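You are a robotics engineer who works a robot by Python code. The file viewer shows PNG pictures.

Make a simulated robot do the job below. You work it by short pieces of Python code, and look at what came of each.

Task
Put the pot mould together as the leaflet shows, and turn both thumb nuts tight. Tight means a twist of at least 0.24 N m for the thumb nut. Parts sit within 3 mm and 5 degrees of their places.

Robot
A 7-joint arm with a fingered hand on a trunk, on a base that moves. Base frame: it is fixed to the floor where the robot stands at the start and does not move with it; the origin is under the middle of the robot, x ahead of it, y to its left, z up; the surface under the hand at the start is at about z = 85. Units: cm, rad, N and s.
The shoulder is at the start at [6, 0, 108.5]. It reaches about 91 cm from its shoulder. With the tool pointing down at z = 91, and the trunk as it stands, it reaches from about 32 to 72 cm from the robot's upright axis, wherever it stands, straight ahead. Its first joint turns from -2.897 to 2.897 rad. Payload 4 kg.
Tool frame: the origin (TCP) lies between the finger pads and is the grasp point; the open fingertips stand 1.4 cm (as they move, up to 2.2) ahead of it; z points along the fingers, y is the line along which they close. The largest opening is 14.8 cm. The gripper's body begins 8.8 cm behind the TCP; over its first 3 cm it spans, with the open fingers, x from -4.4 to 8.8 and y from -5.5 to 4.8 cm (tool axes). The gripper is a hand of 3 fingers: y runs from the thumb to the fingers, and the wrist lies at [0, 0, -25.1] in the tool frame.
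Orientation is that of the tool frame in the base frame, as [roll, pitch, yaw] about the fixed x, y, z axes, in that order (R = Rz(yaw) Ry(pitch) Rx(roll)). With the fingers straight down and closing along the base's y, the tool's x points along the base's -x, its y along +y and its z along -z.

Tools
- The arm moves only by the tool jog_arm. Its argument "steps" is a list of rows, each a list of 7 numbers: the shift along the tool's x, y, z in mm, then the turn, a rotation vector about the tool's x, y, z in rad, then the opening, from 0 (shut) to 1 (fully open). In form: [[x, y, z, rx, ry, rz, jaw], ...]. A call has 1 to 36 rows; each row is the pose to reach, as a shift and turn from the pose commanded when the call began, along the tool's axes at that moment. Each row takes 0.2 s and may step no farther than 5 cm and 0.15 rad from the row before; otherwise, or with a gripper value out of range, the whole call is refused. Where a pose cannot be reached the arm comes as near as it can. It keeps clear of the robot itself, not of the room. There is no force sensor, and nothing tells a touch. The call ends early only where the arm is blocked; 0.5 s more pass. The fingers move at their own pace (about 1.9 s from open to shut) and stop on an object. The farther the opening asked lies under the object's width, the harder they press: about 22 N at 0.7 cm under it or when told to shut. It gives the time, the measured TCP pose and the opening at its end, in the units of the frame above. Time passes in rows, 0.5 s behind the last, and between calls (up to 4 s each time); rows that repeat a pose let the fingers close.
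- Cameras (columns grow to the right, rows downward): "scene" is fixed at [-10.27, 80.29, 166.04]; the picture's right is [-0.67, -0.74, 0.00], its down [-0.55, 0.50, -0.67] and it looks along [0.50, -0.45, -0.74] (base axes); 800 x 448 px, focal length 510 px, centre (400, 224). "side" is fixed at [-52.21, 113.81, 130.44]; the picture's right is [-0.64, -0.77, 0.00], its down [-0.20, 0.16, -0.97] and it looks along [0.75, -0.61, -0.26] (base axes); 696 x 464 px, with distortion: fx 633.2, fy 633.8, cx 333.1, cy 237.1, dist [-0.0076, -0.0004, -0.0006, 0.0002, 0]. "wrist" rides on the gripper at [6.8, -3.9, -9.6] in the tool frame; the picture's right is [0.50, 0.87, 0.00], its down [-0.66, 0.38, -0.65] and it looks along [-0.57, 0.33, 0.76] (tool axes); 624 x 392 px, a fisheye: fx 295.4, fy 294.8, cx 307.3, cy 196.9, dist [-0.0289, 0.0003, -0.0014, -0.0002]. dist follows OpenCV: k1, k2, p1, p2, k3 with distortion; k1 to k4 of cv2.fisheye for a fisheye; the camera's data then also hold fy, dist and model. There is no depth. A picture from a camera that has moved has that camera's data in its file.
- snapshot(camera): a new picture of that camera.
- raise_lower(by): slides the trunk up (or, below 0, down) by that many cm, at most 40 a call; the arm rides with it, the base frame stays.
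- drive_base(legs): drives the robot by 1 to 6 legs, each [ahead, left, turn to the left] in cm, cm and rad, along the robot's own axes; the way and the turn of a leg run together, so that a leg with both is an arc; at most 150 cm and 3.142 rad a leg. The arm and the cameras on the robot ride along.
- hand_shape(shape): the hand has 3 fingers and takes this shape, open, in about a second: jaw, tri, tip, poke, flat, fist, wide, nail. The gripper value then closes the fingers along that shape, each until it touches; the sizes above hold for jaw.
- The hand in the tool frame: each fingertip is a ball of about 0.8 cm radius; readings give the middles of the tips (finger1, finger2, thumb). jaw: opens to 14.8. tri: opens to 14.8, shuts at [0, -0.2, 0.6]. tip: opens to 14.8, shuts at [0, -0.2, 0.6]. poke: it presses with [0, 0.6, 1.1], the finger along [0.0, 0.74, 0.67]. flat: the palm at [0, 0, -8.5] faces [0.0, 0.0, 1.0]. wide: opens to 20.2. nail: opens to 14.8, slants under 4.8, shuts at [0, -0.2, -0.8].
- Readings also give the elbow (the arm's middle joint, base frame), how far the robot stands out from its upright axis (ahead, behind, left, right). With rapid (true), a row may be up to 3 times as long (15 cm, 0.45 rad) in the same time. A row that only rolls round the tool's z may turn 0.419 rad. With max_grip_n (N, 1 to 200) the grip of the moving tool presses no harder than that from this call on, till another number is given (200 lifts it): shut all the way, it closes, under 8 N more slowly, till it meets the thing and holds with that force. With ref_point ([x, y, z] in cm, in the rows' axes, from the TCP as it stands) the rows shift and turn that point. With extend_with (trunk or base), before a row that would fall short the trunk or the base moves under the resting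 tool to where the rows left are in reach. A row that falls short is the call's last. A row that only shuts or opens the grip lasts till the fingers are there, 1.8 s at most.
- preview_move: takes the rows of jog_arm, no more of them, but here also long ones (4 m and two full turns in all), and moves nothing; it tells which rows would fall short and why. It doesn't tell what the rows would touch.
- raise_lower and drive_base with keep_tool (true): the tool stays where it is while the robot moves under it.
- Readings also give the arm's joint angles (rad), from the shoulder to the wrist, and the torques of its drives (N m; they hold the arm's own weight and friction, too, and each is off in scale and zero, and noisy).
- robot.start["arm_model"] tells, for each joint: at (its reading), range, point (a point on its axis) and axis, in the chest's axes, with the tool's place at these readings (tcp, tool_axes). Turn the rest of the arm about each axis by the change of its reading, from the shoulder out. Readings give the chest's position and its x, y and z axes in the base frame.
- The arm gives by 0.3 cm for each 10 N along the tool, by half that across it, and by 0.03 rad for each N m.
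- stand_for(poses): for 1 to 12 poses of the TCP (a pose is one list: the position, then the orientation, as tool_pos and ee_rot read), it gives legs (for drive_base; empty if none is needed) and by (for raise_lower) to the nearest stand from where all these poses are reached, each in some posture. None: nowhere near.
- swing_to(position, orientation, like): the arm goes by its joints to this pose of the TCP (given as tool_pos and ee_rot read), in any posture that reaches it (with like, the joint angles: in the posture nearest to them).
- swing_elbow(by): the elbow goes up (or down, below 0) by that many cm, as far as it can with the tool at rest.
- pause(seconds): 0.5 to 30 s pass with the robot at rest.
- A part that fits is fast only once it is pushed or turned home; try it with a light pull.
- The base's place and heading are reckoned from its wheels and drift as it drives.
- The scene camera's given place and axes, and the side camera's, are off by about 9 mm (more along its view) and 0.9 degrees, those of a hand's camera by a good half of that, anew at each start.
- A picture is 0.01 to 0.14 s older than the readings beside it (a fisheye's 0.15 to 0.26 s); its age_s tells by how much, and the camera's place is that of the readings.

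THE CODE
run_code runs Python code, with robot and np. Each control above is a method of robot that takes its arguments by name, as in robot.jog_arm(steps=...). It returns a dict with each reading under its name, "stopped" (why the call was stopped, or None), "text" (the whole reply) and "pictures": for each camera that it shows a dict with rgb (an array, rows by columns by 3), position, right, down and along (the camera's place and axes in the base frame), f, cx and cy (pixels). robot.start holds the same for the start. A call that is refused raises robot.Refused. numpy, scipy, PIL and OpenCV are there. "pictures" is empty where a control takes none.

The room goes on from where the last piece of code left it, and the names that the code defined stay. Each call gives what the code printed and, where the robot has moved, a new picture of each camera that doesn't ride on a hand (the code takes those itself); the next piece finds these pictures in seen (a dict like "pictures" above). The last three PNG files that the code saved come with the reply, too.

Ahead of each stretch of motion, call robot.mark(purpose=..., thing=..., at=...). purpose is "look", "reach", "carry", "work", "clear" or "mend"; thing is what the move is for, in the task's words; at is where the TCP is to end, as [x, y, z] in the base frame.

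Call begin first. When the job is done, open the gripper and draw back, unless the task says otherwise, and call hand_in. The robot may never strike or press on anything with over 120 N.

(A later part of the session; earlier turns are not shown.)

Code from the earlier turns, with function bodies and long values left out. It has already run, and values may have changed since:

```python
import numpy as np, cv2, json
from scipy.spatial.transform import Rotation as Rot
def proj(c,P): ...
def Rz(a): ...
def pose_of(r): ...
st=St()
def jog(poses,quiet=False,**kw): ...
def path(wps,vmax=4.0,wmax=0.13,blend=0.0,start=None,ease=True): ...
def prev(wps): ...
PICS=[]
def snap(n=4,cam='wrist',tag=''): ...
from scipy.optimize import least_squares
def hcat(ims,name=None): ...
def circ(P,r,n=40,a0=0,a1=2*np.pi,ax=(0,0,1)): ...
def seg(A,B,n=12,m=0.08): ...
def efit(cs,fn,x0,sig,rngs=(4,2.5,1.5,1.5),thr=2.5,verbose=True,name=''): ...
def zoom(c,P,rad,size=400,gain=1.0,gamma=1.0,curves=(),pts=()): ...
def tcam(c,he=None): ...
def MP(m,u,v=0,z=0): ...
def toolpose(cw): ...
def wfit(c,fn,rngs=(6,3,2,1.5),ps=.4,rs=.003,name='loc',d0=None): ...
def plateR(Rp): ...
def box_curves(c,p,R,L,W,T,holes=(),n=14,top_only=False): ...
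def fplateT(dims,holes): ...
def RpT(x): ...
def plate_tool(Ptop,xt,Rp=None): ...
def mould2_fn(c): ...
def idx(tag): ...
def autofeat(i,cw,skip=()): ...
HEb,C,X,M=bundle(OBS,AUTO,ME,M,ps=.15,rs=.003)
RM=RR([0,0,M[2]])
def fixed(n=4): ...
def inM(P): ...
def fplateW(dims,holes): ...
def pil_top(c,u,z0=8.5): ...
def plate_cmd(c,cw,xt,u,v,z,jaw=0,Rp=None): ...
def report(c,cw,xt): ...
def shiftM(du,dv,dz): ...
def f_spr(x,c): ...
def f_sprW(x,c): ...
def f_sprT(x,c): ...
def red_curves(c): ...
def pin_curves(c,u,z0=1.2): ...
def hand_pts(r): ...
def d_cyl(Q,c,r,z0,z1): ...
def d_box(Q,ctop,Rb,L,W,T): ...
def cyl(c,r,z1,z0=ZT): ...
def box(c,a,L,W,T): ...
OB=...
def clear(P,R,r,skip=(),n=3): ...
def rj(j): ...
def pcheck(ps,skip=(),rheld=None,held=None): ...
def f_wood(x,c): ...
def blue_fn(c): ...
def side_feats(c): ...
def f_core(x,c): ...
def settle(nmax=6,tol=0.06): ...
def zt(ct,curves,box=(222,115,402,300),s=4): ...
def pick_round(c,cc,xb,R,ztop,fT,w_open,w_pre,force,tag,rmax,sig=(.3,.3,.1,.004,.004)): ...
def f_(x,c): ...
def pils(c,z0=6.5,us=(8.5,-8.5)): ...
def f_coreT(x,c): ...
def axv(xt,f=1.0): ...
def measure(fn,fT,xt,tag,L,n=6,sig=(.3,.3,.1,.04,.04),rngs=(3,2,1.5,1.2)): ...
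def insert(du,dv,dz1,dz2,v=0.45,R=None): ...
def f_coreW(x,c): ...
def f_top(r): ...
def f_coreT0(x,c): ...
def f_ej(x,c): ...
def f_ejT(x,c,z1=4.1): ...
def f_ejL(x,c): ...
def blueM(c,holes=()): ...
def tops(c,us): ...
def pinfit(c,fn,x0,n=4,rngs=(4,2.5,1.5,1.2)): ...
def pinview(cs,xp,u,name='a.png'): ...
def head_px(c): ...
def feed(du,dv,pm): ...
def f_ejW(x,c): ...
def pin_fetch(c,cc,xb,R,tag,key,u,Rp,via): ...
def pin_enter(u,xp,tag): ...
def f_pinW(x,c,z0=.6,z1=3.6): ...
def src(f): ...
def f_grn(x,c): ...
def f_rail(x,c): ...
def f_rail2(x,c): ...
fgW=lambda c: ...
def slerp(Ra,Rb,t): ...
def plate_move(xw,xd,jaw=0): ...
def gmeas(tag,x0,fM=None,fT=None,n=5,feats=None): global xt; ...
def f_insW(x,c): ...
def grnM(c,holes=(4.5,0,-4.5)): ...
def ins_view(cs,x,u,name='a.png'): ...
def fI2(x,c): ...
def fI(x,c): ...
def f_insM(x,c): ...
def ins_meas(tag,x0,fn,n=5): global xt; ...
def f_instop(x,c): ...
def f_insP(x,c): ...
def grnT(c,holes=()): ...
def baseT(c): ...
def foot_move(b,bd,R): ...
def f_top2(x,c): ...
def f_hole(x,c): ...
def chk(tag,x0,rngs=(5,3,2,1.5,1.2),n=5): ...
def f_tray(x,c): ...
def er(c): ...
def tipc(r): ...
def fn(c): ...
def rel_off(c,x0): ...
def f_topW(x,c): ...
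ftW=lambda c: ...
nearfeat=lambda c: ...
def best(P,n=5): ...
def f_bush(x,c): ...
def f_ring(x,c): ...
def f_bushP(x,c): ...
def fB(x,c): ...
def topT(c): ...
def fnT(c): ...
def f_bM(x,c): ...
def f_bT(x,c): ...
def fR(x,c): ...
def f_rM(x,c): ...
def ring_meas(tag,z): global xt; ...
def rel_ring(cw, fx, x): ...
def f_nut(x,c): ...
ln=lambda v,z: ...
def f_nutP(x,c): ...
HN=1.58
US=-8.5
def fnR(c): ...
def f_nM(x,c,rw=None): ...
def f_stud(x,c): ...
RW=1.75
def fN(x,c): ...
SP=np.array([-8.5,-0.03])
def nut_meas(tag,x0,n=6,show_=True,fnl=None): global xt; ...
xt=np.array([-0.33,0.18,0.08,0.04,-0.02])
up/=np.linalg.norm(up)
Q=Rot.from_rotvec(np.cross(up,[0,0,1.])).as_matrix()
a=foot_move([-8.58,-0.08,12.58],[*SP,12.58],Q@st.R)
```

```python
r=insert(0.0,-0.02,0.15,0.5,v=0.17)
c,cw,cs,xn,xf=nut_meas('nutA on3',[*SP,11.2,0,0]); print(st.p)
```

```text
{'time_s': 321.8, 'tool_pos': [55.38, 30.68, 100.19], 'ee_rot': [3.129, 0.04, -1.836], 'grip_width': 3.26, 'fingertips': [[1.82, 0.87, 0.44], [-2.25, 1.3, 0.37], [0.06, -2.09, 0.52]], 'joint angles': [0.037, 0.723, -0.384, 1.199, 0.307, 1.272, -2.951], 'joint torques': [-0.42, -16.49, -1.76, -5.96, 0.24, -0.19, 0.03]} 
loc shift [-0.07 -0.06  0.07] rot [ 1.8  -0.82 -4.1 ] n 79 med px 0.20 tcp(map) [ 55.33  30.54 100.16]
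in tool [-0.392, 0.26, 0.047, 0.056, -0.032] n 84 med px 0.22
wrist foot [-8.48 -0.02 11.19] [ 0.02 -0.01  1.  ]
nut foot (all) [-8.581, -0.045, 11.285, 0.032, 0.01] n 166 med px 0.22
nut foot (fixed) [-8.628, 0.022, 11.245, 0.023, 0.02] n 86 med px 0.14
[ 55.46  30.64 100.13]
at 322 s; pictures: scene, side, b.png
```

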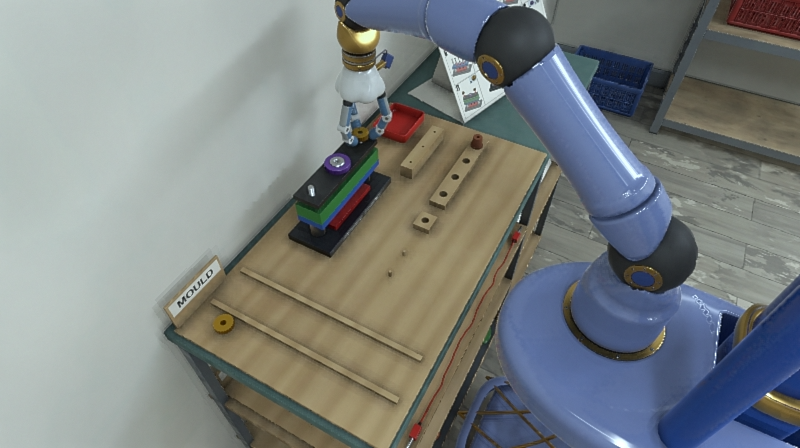

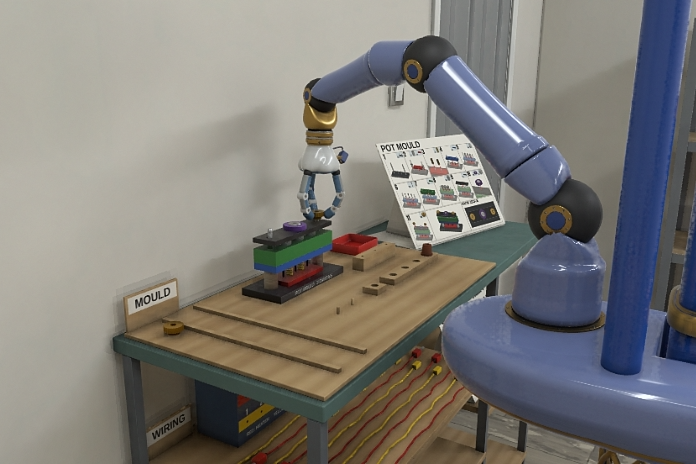

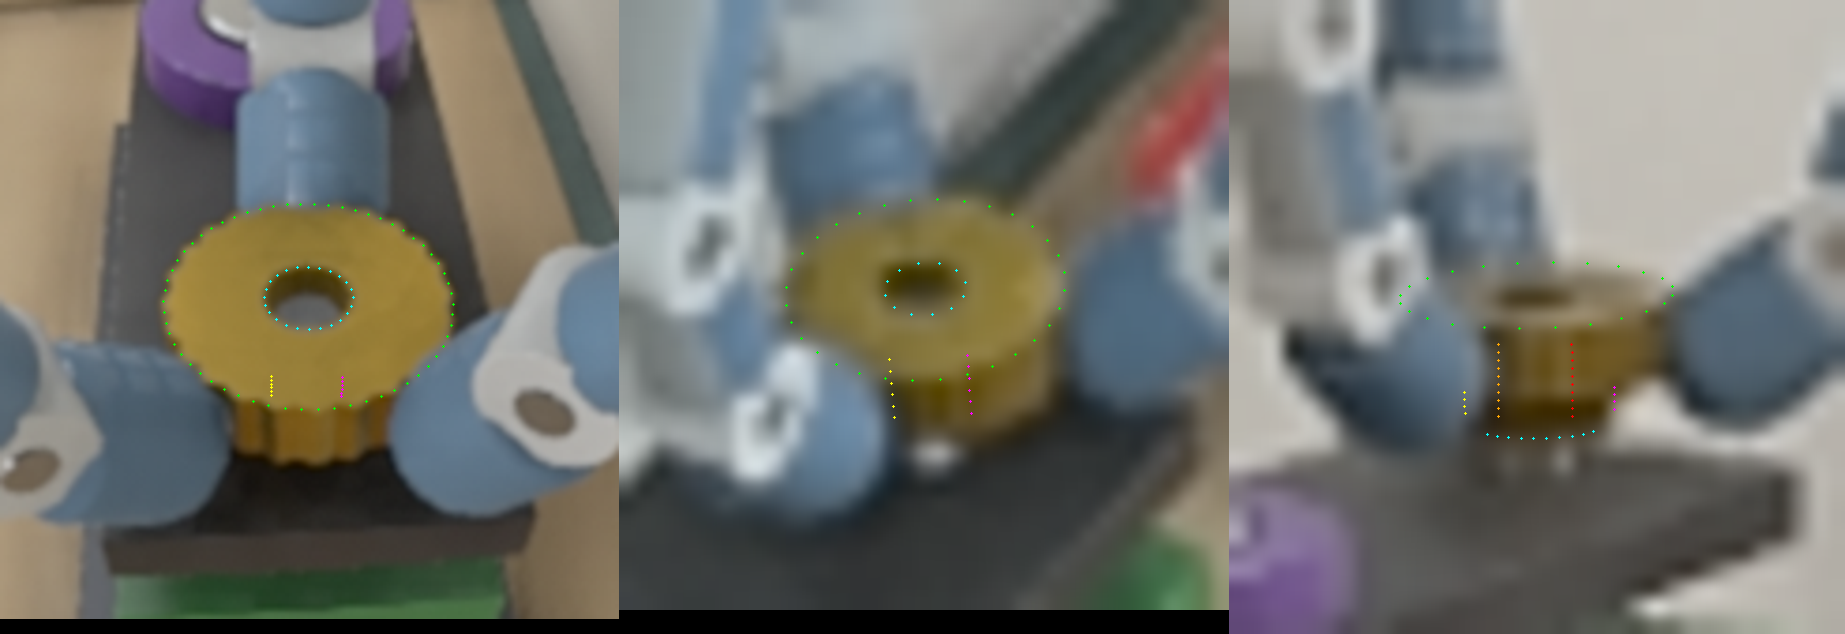

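```python
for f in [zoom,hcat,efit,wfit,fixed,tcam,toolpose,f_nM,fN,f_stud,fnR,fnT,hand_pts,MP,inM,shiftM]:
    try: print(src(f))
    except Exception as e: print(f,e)
c,cw,cs,xn,xf=nut_meas('nutA ref',xn)
from PIL import Image
Image.fromarray(np.clip(c['rgb'],0,255).astype(np.uint8)).resize((1248,784)).save('a.png')
```

```text
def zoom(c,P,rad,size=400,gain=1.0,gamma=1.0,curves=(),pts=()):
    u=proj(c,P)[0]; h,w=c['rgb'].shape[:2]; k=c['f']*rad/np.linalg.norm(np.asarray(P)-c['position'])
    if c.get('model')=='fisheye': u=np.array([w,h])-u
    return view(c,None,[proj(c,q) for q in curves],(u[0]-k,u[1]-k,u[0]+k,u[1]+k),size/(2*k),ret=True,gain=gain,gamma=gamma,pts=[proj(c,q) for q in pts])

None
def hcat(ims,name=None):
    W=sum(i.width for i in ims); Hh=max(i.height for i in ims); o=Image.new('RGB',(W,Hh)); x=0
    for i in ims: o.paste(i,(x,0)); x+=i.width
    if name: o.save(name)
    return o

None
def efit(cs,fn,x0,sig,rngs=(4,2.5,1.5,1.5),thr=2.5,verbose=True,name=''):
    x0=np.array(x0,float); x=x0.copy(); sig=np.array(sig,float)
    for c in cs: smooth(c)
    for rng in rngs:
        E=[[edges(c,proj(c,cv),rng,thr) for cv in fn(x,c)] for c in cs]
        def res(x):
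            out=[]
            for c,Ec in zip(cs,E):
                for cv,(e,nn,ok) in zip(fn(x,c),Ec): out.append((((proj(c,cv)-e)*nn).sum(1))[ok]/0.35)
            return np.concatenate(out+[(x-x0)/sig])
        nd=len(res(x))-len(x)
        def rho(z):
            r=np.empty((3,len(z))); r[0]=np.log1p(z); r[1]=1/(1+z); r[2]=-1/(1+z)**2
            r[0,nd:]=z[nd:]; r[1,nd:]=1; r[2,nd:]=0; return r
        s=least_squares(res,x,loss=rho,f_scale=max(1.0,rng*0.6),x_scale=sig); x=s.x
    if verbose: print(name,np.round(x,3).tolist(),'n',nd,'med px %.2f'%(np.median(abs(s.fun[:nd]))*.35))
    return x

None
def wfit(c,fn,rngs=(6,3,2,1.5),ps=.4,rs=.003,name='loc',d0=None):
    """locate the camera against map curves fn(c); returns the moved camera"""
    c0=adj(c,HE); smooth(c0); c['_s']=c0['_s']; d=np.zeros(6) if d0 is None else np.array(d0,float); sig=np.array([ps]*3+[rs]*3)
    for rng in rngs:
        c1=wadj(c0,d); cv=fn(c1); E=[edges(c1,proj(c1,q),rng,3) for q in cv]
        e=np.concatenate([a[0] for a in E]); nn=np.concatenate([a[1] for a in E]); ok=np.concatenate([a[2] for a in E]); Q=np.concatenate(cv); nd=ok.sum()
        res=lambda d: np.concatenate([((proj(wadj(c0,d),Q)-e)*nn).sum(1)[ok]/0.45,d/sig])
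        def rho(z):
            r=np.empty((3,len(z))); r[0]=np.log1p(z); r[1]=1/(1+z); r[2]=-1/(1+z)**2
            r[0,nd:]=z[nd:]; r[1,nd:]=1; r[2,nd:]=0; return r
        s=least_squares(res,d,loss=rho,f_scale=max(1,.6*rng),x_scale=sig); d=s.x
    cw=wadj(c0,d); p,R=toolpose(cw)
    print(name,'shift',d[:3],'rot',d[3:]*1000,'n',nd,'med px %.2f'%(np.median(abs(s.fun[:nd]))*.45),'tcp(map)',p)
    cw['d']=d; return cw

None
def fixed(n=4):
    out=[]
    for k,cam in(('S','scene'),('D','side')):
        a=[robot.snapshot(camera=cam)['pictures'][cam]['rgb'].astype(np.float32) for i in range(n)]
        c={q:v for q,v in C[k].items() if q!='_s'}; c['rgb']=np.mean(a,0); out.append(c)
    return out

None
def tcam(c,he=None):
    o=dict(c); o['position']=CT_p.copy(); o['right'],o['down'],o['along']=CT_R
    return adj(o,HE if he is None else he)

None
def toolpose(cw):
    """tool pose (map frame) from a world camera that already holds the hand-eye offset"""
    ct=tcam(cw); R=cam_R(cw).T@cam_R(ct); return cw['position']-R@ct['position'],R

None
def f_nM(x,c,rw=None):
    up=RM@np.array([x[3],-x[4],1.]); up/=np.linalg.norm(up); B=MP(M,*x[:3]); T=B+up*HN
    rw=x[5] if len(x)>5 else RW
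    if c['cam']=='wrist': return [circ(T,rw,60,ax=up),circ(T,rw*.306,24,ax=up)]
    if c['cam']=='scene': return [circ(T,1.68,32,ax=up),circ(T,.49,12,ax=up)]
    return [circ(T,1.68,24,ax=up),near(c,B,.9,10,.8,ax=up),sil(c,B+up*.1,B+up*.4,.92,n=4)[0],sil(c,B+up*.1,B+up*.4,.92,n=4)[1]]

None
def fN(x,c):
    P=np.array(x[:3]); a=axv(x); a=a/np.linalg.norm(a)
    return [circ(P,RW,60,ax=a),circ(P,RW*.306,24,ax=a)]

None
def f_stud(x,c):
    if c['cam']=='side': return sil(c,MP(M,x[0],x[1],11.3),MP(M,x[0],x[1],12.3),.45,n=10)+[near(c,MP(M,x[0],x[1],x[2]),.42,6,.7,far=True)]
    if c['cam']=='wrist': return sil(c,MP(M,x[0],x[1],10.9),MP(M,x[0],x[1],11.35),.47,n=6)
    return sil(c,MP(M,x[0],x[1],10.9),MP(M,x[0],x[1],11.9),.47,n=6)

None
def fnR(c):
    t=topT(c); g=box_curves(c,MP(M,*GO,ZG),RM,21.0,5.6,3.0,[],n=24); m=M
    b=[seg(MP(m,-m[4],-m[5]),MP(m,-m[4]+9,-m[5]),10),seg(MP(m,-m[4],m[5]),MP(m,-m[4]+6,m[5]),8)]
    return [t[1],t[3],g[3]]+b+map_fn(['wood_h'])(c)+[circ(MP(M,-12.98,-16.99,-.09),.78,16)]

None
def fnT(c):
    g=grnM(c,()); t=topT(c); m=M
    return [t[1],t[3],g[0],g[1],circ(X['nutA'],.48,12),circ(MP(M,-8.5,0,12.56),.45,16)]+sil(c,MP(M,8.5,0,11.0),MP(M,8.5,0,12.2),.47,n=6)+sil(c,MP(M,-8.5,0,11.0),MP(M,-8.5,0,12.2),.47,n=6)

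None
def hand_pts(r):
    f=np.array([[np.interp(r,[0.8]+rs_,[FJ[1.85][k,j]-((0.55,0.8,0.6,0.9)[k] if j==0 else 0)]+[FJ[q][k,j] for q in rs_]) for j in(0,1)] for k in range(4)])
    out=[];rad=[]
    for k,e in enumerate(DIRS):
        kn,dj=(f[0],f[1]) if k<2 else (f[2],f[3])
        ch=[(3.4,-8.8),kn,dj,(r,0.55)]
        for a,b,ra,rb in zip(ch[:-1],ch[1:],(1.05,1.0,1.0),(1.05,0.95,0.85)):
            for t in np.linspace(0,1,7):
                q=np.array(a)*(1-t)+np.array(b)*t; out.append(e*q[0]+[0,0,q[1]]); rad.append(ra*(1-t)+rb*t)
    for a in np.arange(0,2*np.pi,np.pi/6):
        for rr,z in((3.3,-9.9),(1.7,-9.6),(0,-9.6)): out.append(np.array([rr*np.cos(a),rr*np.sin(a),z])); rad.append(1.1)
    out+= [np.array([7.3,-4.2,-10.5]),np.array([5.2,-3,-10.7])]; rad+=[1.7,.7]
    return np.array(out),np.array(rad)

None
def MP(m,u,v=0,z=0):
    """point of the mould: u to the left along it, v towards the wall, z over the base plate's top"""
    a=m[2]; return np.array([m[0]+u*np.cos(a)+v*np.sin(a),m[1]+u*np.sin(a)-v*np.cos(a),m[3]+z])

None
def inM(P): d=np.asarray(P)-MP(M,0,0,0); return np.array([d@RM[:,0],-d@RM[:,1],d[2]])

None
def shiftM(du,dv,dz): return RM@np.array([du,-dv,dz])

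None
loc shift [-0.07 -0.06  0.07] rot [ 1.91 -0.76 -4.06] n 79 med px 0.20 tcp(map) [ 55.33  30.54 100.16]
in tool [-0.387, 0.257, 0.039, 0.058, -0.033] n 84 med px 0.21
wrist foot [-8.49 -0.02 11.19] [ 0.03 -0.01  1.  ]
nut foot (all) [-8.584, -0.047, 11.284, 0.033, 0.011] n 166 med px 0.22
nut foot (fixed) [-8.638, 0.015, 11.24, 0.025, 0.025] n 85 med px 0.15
at 322 s; pictures: b.png, a.png
```

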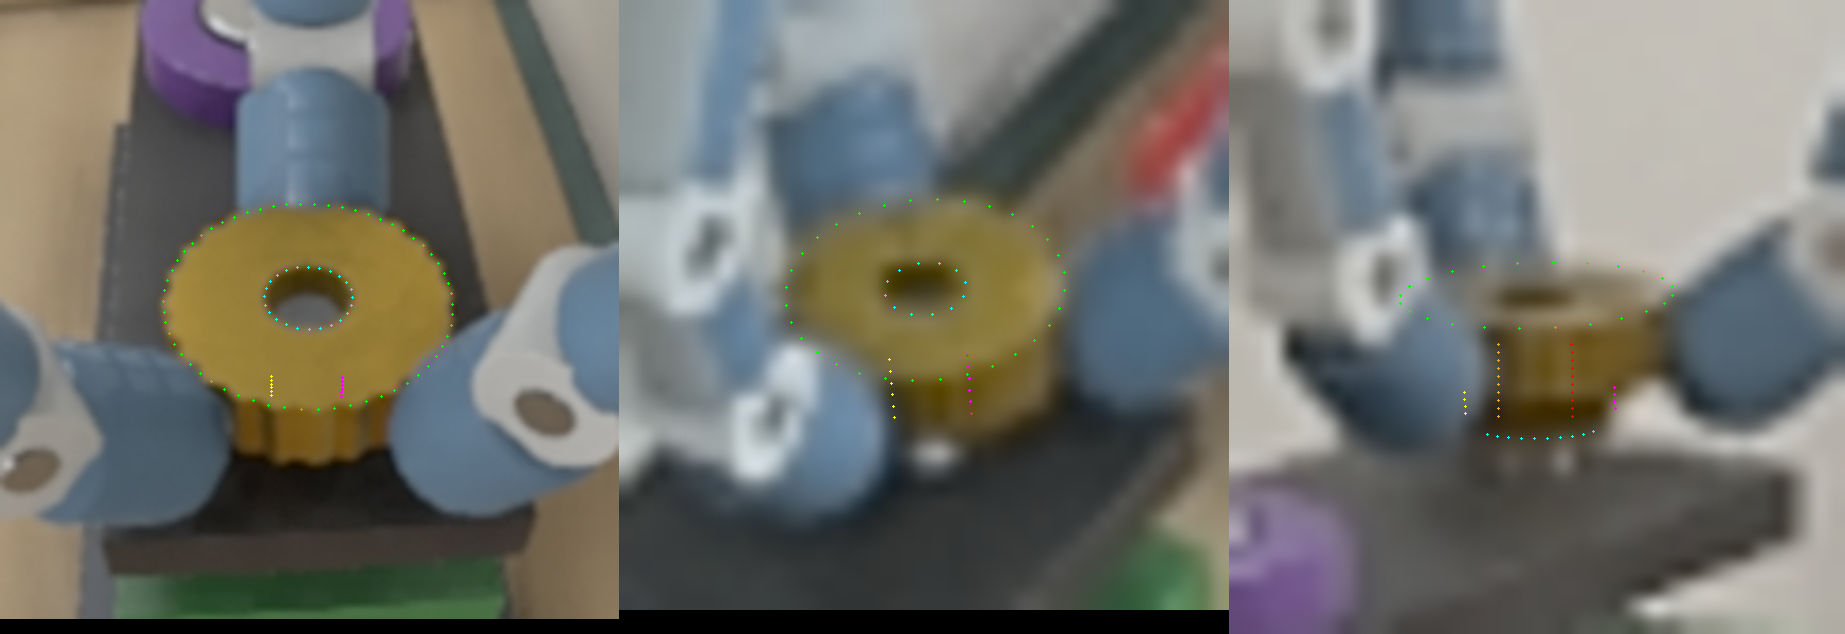

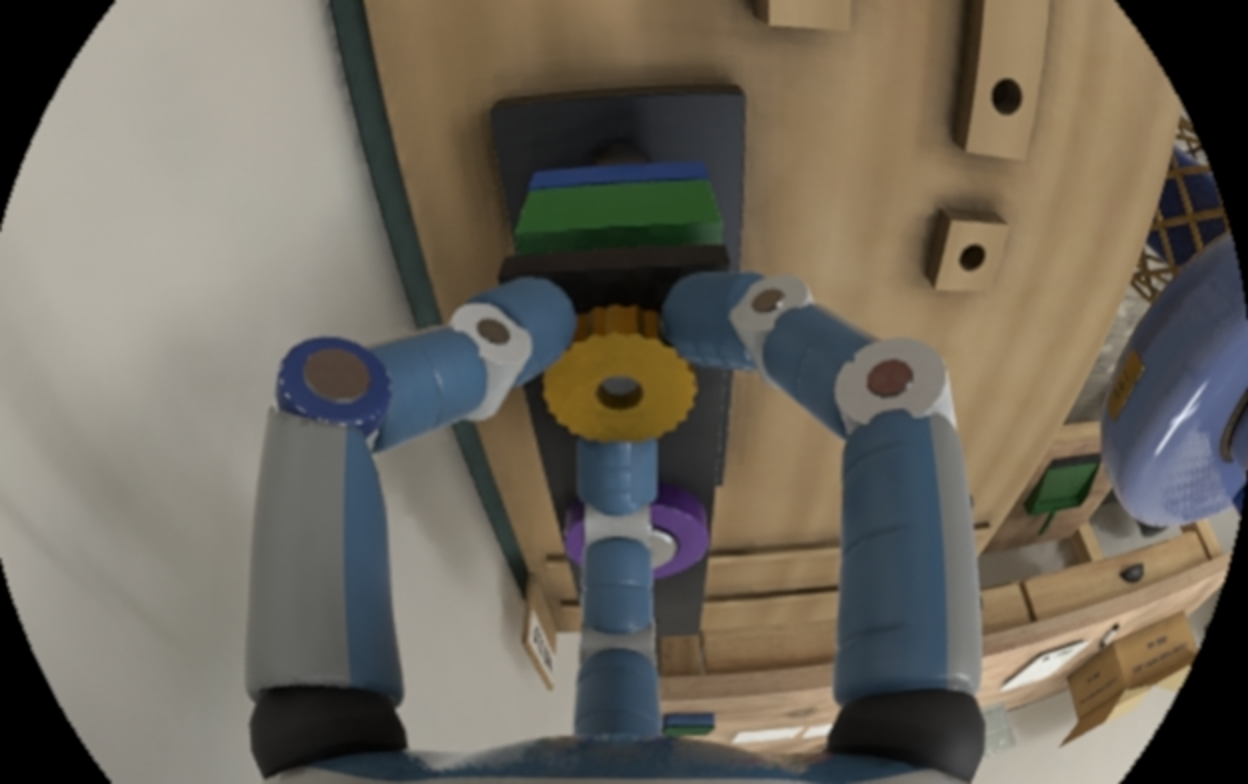

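```python
def turn_poses(off,ang,dz,step=0.145,ease=True,jaw=0,dz0=0.0):
    """turn clockwise (from above) by ang about the vertical through the tool point off, sinking dz"""
    Pn=st.p+st.R@np.asarray(off); n=int(np.ceil(abs(ang)/step+(1 if ease else 0))); w=np.ones(n)
    if ease and n>2: w[0]=.5; w[-1]=.5
    s=np.cumsum(w)/w.sum(); out=[]
    for t in s:
        R=Rz(-ang*t)@st.R; out.append((Pn+[0,0,-dz0-dz*t]-R@np.asarray(off),R,jaw))
    return out
robot.mark(purpose='work',thing='thumb nut',at=[float(v) for v in st.p+[0,0,-.25]])
off=xt[:3]+0.55*axv(xt)
ps=[(st.p+[0,0,-0.2],st.R,0)]+turn_poses(off,0.9,0.03,dz0=0.2)
print(pcheck(ps,skip=('nutA','topM','stud','studs'),rheld=2.4))
r=jog(ps)
c=snap(5,tag='nutA t1'); fx=fixed(6)
xt=efit([tcam(c)],fN,xt,[.3,.3,.3,.04,.04],rngs=(5,3,2,1.5),name='in tool')
xf=efit(fx,f_nM,xf,[.3,.3,.3,.05,.05],rngs=(2.5,1.5,1.2),name='nut foot (fixed)')
hcat([zt(tcam(c),fN(xt,tcam(c)))]+[zoom(q,MP(M,SP[0],0,12.2),3.8,560,gamma=.7,curves=f_nM(xf,q)) for q in fx],'b.png')
```

```text
clearance [(0.63, 'pilR'), (1.63, 'iR'), (2.06, 'ringM'), (2.61, 'grnM'), (3.01, 'bushM')]
0.63
{'time_s': 324.0, 'tool_pos': [55.03, 30.63, 100.03], 'ee_rot': [3.131, 0.045, -2.734], 'grip_width': 3.3, 'fingertips': [[1.82, 0.87, 0.44], [-2.25, 1.3, 0.37], [0.06, -2.09, 0.52]], 'joint angles': [-0.098, 0.717, -0.581, 1.279, 0.426, 1.222, -2.129], 'joint torques': [-0.96, -13.31, -1.99, -3.9, 0.26, 0.38, 0.07]} 
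in tool [-0.448, 0.274, 0.031, 0.066, -0.015] n 84 med px 0.23
nut foot (fixed) [-8.578, 0.058, 11.234, 0.018, 0.005] n 82 med px 0.10
at 324 s; pictures: scene, side, b.png
```

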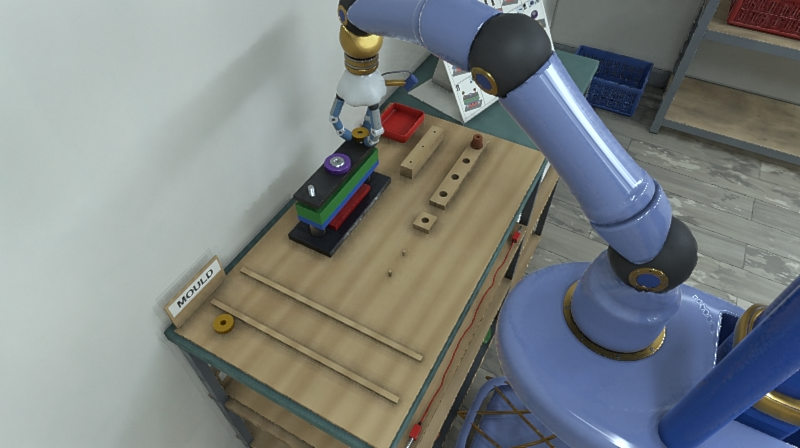

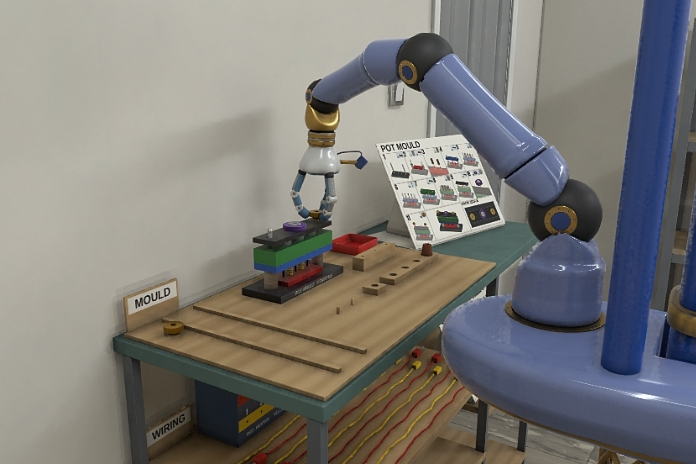

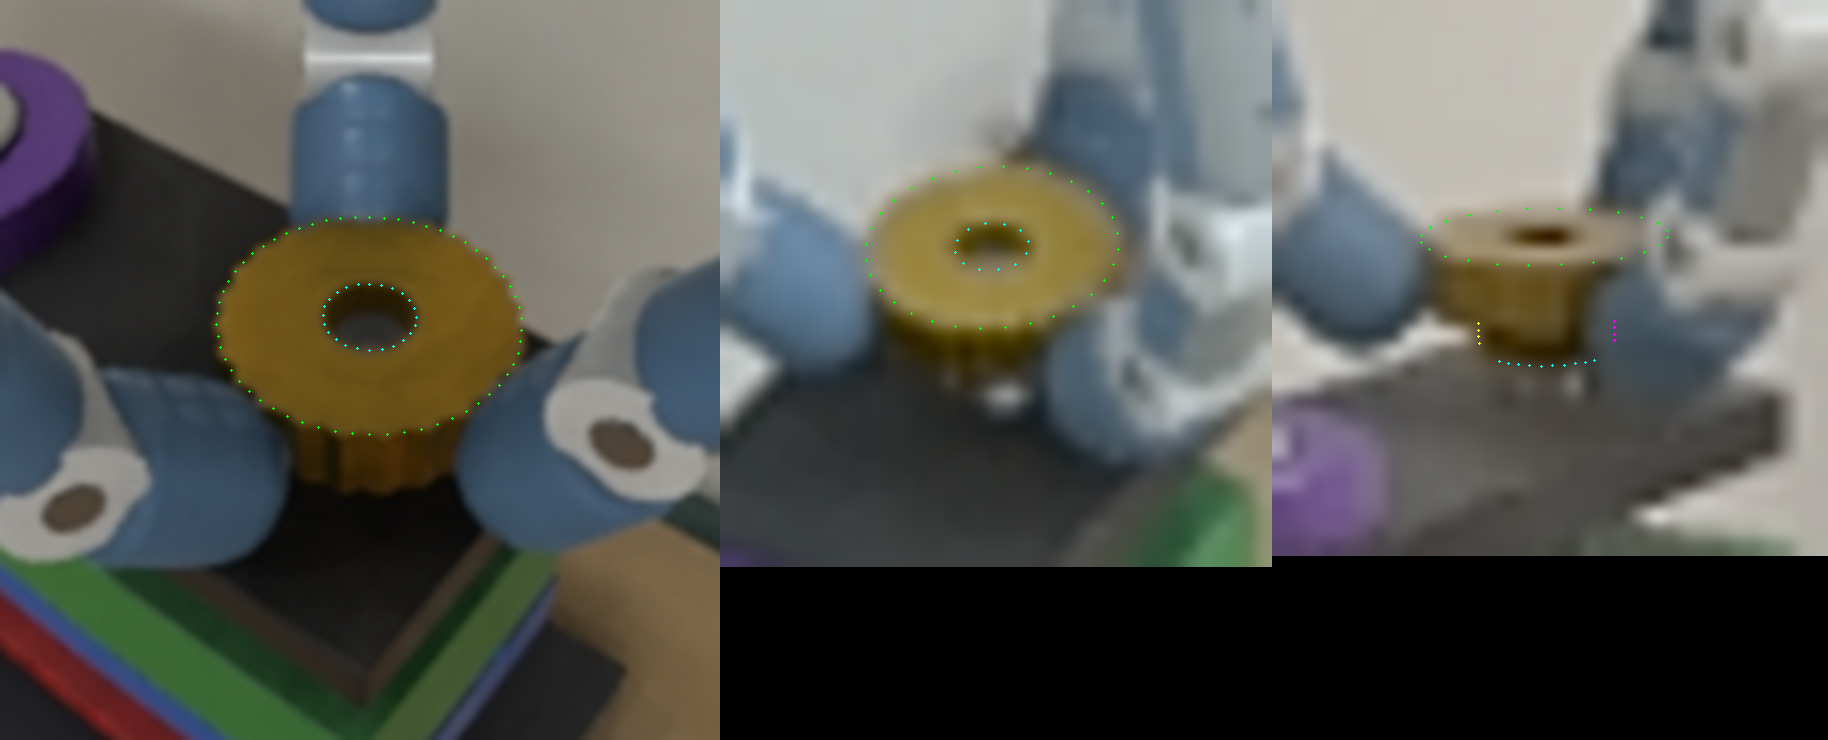

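```python
def rows_for(poses):
    rows=[]; last=np.zeros(3)
    for P,R,j in poses:
        d=st.R.T@(np.asarray(P)-st.p)*10
        rv=Rot.from_matrix(st.R.T@R).as_rotvec(); a=np.linalg.norm(rv)
        if a>1e-6:
            cand=[rv*(1+2*np.pi*k/a) for k in(0,-1,1)]; rv=min(cand,key=lambda q:np.linalg.norm(q-last))
        last=rv
        rows.append([float(x) for x in (*d,*rv,min(1,max(0,j)))])
    return rows
off=xt[:3]+0.55*axv(xt)
ps=turn_poses(off,4.9,0.15); print(len(ps))
print(pcheck(ps,skip=('nutA','topM','pilR'),rheld=2.4))
r=prev(ps)
```

```text
35
clearance [(0.1, 'wall'), (1.17, 'ringM'), (1.35, 'iR'), (2.07, 'bushM'), (2.47, 'grnM')]
0.1
every row is in reach
fingertips at the last pose, as now bent (base frame): [[55.1, 28.8, 99.1], [53.9, 32.6, 99.4], [57.6, 31.2, 99.2]]
at 324 s; pictures: scene, side
```

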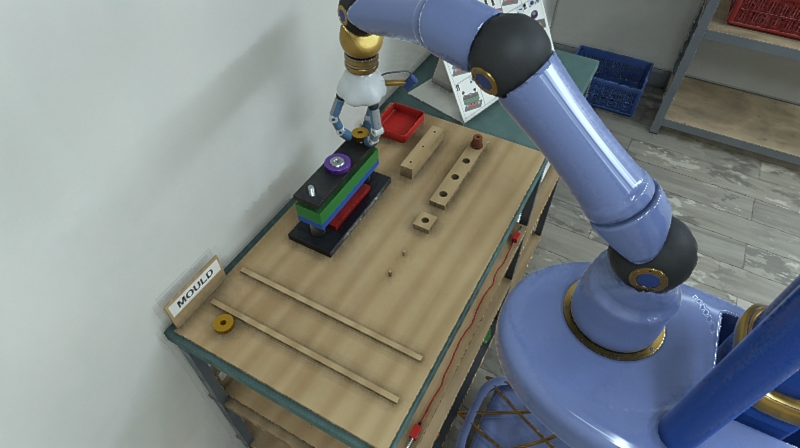

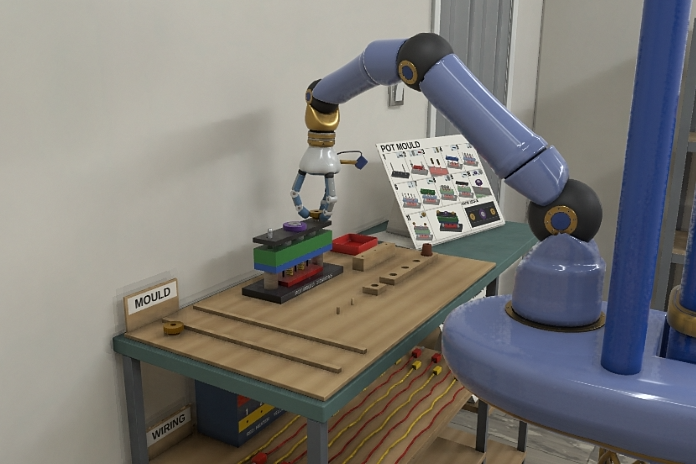

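```python
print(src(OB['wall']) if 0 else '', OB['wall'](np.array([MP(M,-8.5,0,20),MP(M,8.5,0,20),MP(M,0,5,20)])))
P,R=pose_of(st.last); Pc=P+R@np.array([7.3,-4.2,-10.5])
def sph(c,P,r): 
    a=P-c['position']; return circ(P,r,40,ax=a/np.linalg.norm(a))
fx=fixed(8)
hcat([zoom(q,Pc,9,800,gamma=.8,curves=[sph(q,Pc,1.7),sph(q,P+R@np.array([6.8,-3.9,-9.6]),.15)]) for q in fx],'a.png')
for i,q in enumerate(ps):
    print(i,clear(q[0],q[1],2.4,skip=('nutA','topM','pilR'),n=1),end=' ')
```

```text
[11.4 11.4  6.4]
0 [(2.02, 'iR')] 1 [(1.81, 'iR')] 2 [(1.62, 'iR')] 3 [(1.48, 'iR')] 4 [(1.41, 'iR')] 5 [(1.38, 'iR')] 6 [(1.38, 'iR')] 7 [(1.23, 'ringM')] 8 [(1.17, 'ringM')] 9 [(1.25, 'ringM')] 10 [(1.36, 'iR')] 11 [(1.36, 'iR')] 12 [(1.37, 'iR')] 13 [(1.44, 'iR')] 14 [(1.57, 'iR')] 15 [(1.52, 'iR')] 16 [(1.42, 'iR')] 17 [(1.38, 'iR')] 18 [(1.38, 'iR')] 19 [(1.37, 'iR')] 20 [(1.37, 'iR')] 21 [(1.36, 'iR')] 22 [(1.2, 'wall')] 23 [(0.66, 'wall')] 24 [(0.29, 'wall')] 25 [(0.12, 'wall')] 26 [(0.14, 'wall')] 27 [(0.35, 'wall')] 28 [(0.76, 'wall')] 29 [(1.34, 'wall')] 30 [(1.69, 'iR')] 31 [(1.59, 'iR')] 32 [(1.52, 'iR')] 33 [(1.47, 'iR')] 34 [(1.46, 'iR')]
at 324 s; pictures: a.png
```

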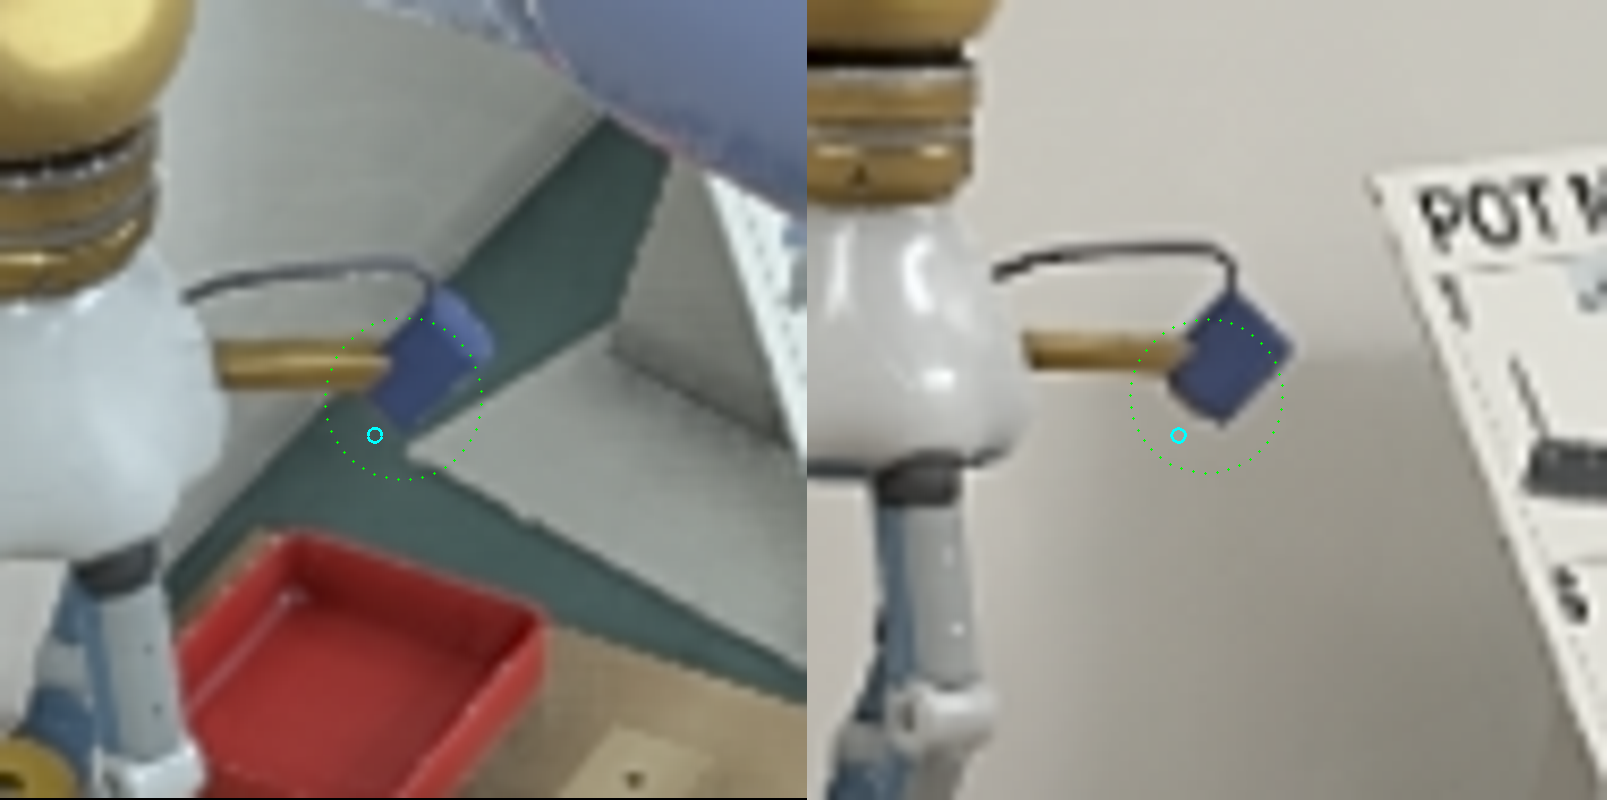

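```python
_hp=hand_pts
def hand_pts(r):
    Q,rad=_hp(r); Q=Q.copy(); rad=rad.copy(); Q[-2]=[7.55,-4.33,-11.3]; rad[-2]=1.7; Q[-1]=[5.2,-3,-11.4]; return Q,rad
ps=turn_poses(off,3.0,0.11); print(len(ps))
assert pcheck(ps,skip=('nutA','topM','pilR'),rheld=2.4)>0.9
r=jog(ps)
c=snap(5,tag='nutA t2'); fx=fixed(6)
xt=efit([tcam(c)],fN,xt,[.3,.3,.3,.04,.04],rngs=(5,3,2,1.5),name='in tool')
xf=efit(fx,f_nM,xf+[0,0,-.1,0,0],[.3,.3,.3,.05,.05],rngs=(2.5,1.5,1.2),name='nut foot (fixed)')
hcat([zt(tcam(c),fN(xt,tcam(c)))]+[zoom(q,MP(M,SP[0],0,12.2),3.8,560,gamma=.7,curves=f_nM(xf,q)) for q in fx],'b.png')
```

```text
22
clearance [(1.17, 'ringM'), (1.35, 'iR'), (2.07, 'bushM'), (2.26, 'wall'), (2.5, 'grnM')]
{'time_s': 328.9, 'tool_pos': [55.41, 31.34, 99.89], 'ee_rot': [3.124, 0.046, 0.547], 'grip_width': 3.2, 'fingertips': [[1.71, 1.02, 0.48], [-2.31, 1.38, 0.46], [0.05, -1.96, 0.44]], 'joint angles': [-0.309, 0.991, -1.127, 1.129, 0.815, 1.497, 0.724], 'joint torques': [-1.59, -15.05, -3.85, -3.69, 0.71, -0.06, 0.1]} 
in tool [-0.563, 0.378, 0.052, 0.044, -0.026] n 84 med px 0.18
nut foot (fixed) [-8.673, 0.065, 11.112, 0.009, 0.015] n 83 med px 0.20
at 329 s; pictures: scene, side, b.png
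```

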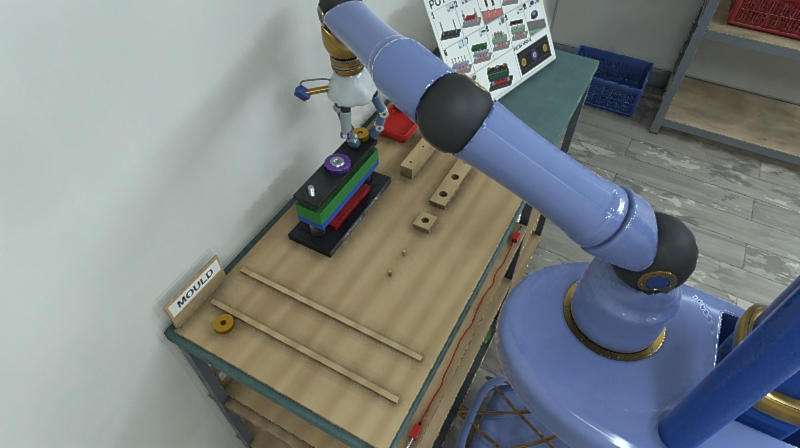

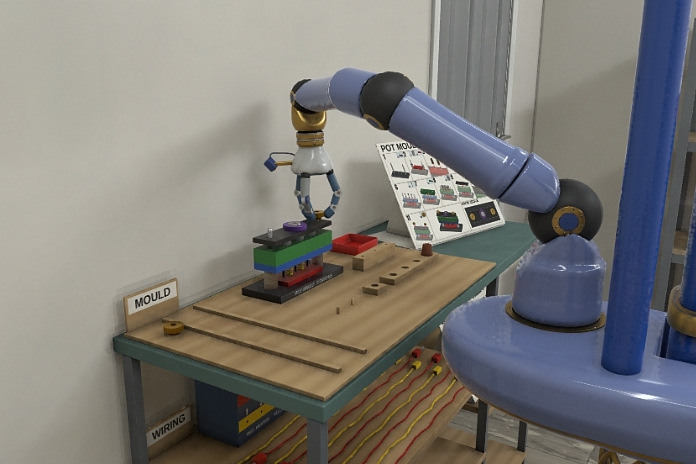

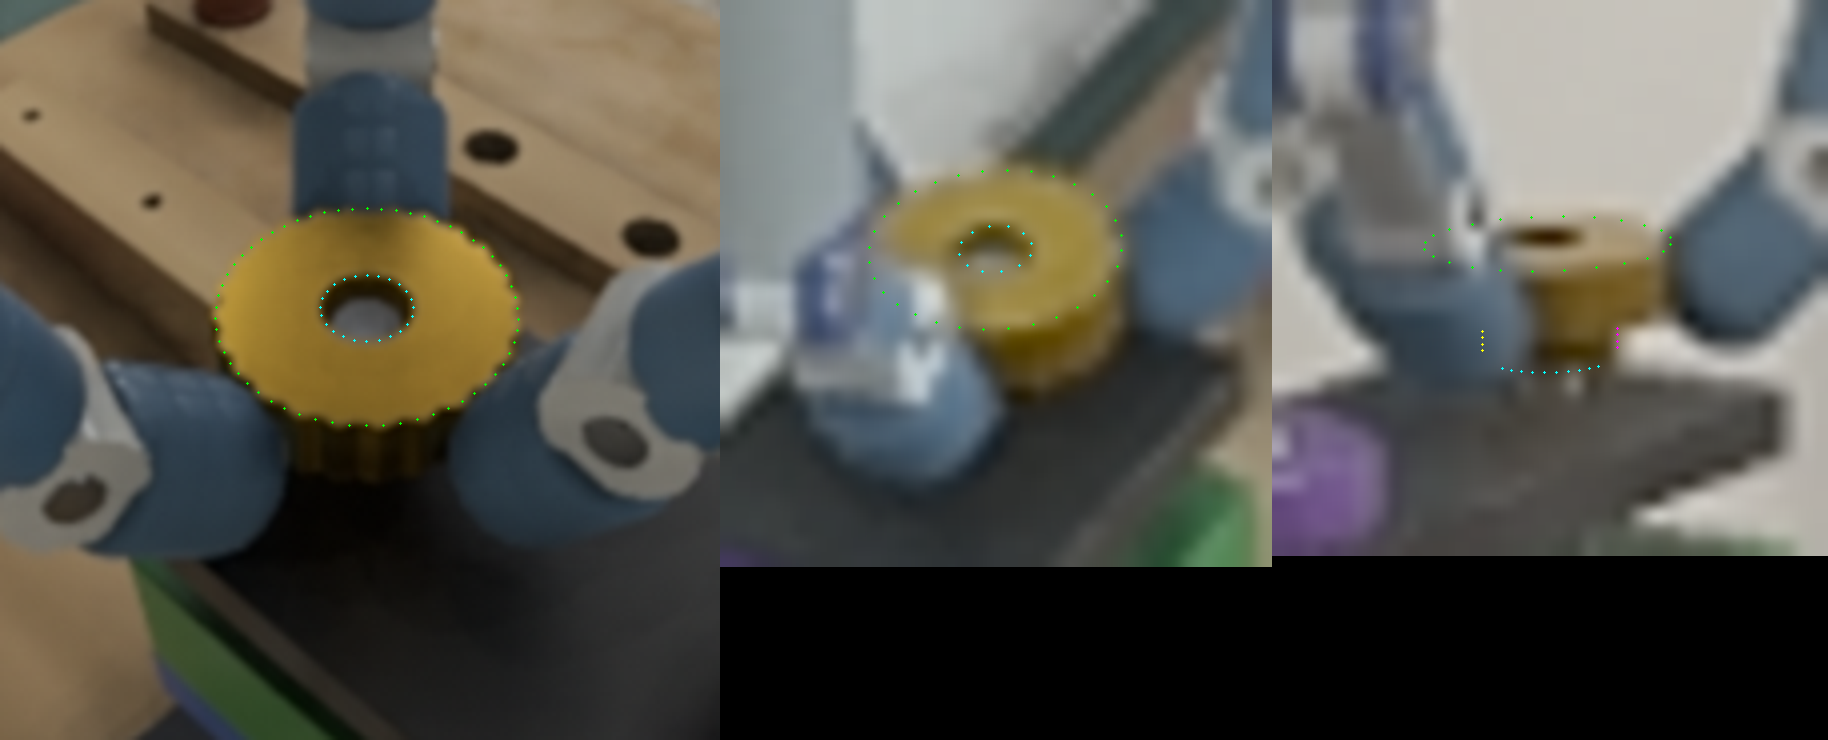

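```python
for q in PICS[-4:]:
    ct=tcam(q); x=efit([ct],fN,[-.45,.3,.04,.05,-.02],[.3,.3,.3,.04,.04],rngs=(5,3,2,1.5),verbose=False)
    P,R=pose_of(q['read']); print(q['tag'],inM(P+R@x[:3]),'cmd',inM(q['cmd'][0]+q['cmd'][1]@x[:3]),x, RM.T@R@-axv(x))
def f_in(x,c):  # stud top seen in the bore
    a=axv(xt); a=a/np.linalg.norm(a); return [circ(xt[:3]+a*x[0],.5,24,ax=a)]
ims=[]
for q in PICS[-3:]:
    ct=tcam(q); xt_=efit([ct],fN,[-.45,.3,.04,.05,-.02],[.3,.3,.3,.04,.04],rngs=(5,3,2,1.5),verbose=False)
    ims.append(zoom(ct,xt_[:3],1.0,600,gamma=.7,curves=[circ(xt_[:3]+axv(xt_)*d,.52,40,ax=axv(xt_)/np.linalg.norm(axv(xt_))) for d in(0,.2,.4)]))
hcat(ims,'a.png')
print(st.last['text'])
```

```text
nutA on3 [-8.33  0.06 12.81] cmd [-8.39  0.13 12.75] [-0.39  0.26  0.04  0.06 -0.03] [0.02 0.01 1.  ]
nutA ref [-8.33  0.06 12.81] cmd [-8.39  0.13 12.75] [-0.39  0.26  0.04  0.06 -0.03] [0.03 0.01 1.  ]
nutA t1 [-8.42  0.14 12.66] cmd [-8.37  0.21 12.52] [-0.45  0.28  0.04  0.07 -0.01] [ 0.01 -0.02  1.  ]
nutA t2 [-8.68 -0.17 12.51] cmd [-8.51  0.09 12.4 ] [-0.56  0.38  0.05  0.04 -0.03] [-0.01 -0.    1.  ]
time_s: 328.9
tool_pos: [55.41, 31.34, 99.89]
ee_rot: [3.124, 0.046, 0.547]
grip_width: 3.2
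shape: jaw
fingertips: [[1.71, 1.02, 0.48], [-2.31, 1.38, 0.46], [0.05, -1.96, 0.44]]
joint angles: [-0.309, 0.991, -1.127, 1.129, 0.815, 1.497, 0.724]
joint torques: [-1.59, -15.05, -3.85, -3.69, 0.71, -0.06, 0.1]
elbow: [24.42, 39.42, 125.7]
joints allow a turn about the tool's z of: [2.443, -4.014]
trunk travel left (down, up): [-52.0, 7.0]
robot x, y, heading: [-6.2, 22.18, 0.346]
stands out: [70.0, 32.0, 34.2, 30.3]
chest position: [-6.08, 22.24, 108.4]
chest axes: [[0.9396, 0.3422, 0.0003], [-0.3422, 0.9396, 0.0001], [-0.0003, -0.0002, 1.0]]
at 329 s; pictures: a.png
```

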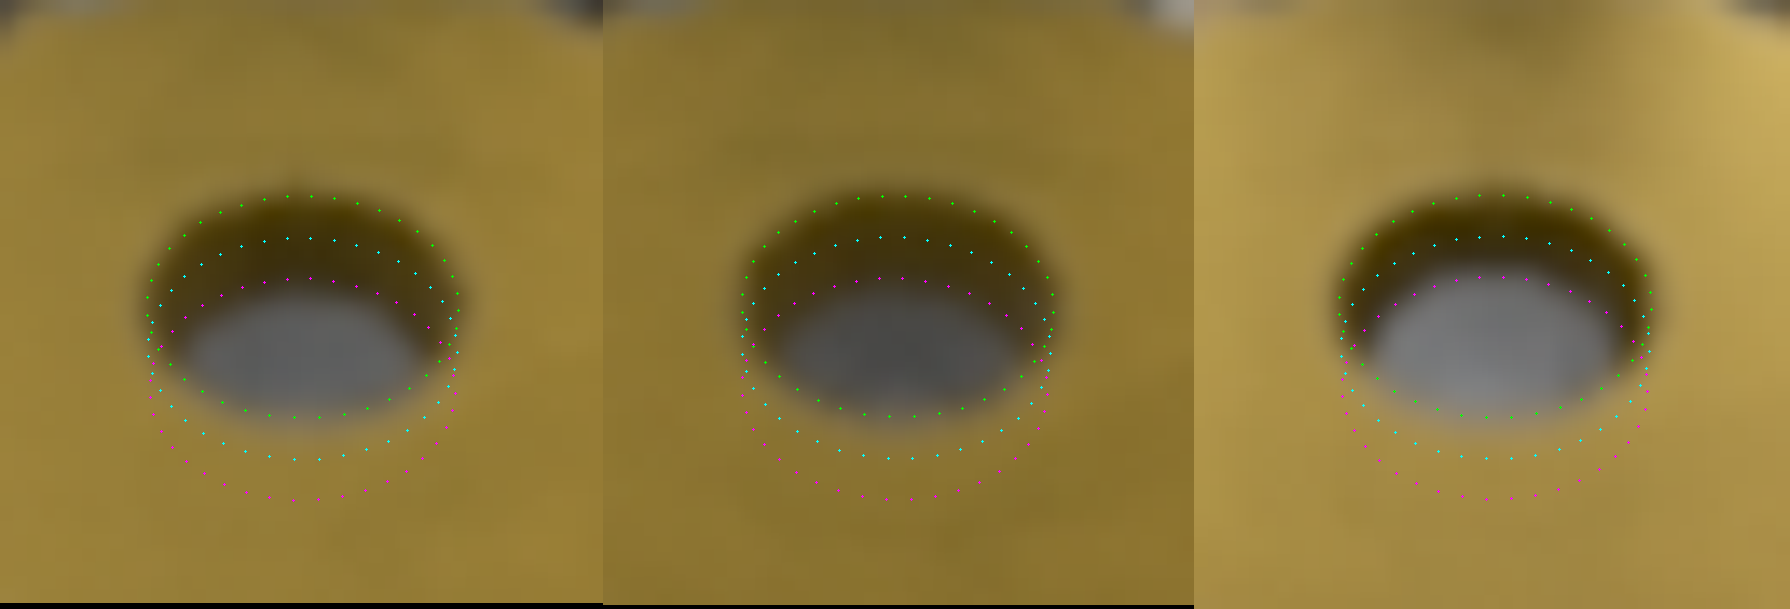

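```python
def unproj_z(c,uv,z):
    # solve for the point at height z seen at pixel uv
    s=least_squares(lambda q: proj(c,np.array([[q[0],q[1],z]]))[0]-uv,MP(M,-8,10,0)[:2]); return np.array([*s.x,z])
zt_=85.05-M[3]
L=lambda v,z: seg(MP(M,-30,v,z),MP(M,30,v,z),60)
ims=[zoom(cw,MP(M,-8.5,11,zt_),9,700,gamma=.8,curves=[L(10.4,zt_),L(11.4,zt_),L(12.4,zt_)]),zoom(fx[0],MP(M,14,11,zt_),9,700,gamma=.8,curves=[L(10.4,zt_),L(11.4,zt_),L(12.4,zt_)]),zoom(fx[1],MP(M,24,11,zt_),9,500,gamma=.8,curves=[L(10.4,zt_),L(11.4,zt_),L(12.4,zt_)])]
hcat(ims,'a.png')
```

```text
at 329 s; pictures: a.png
```

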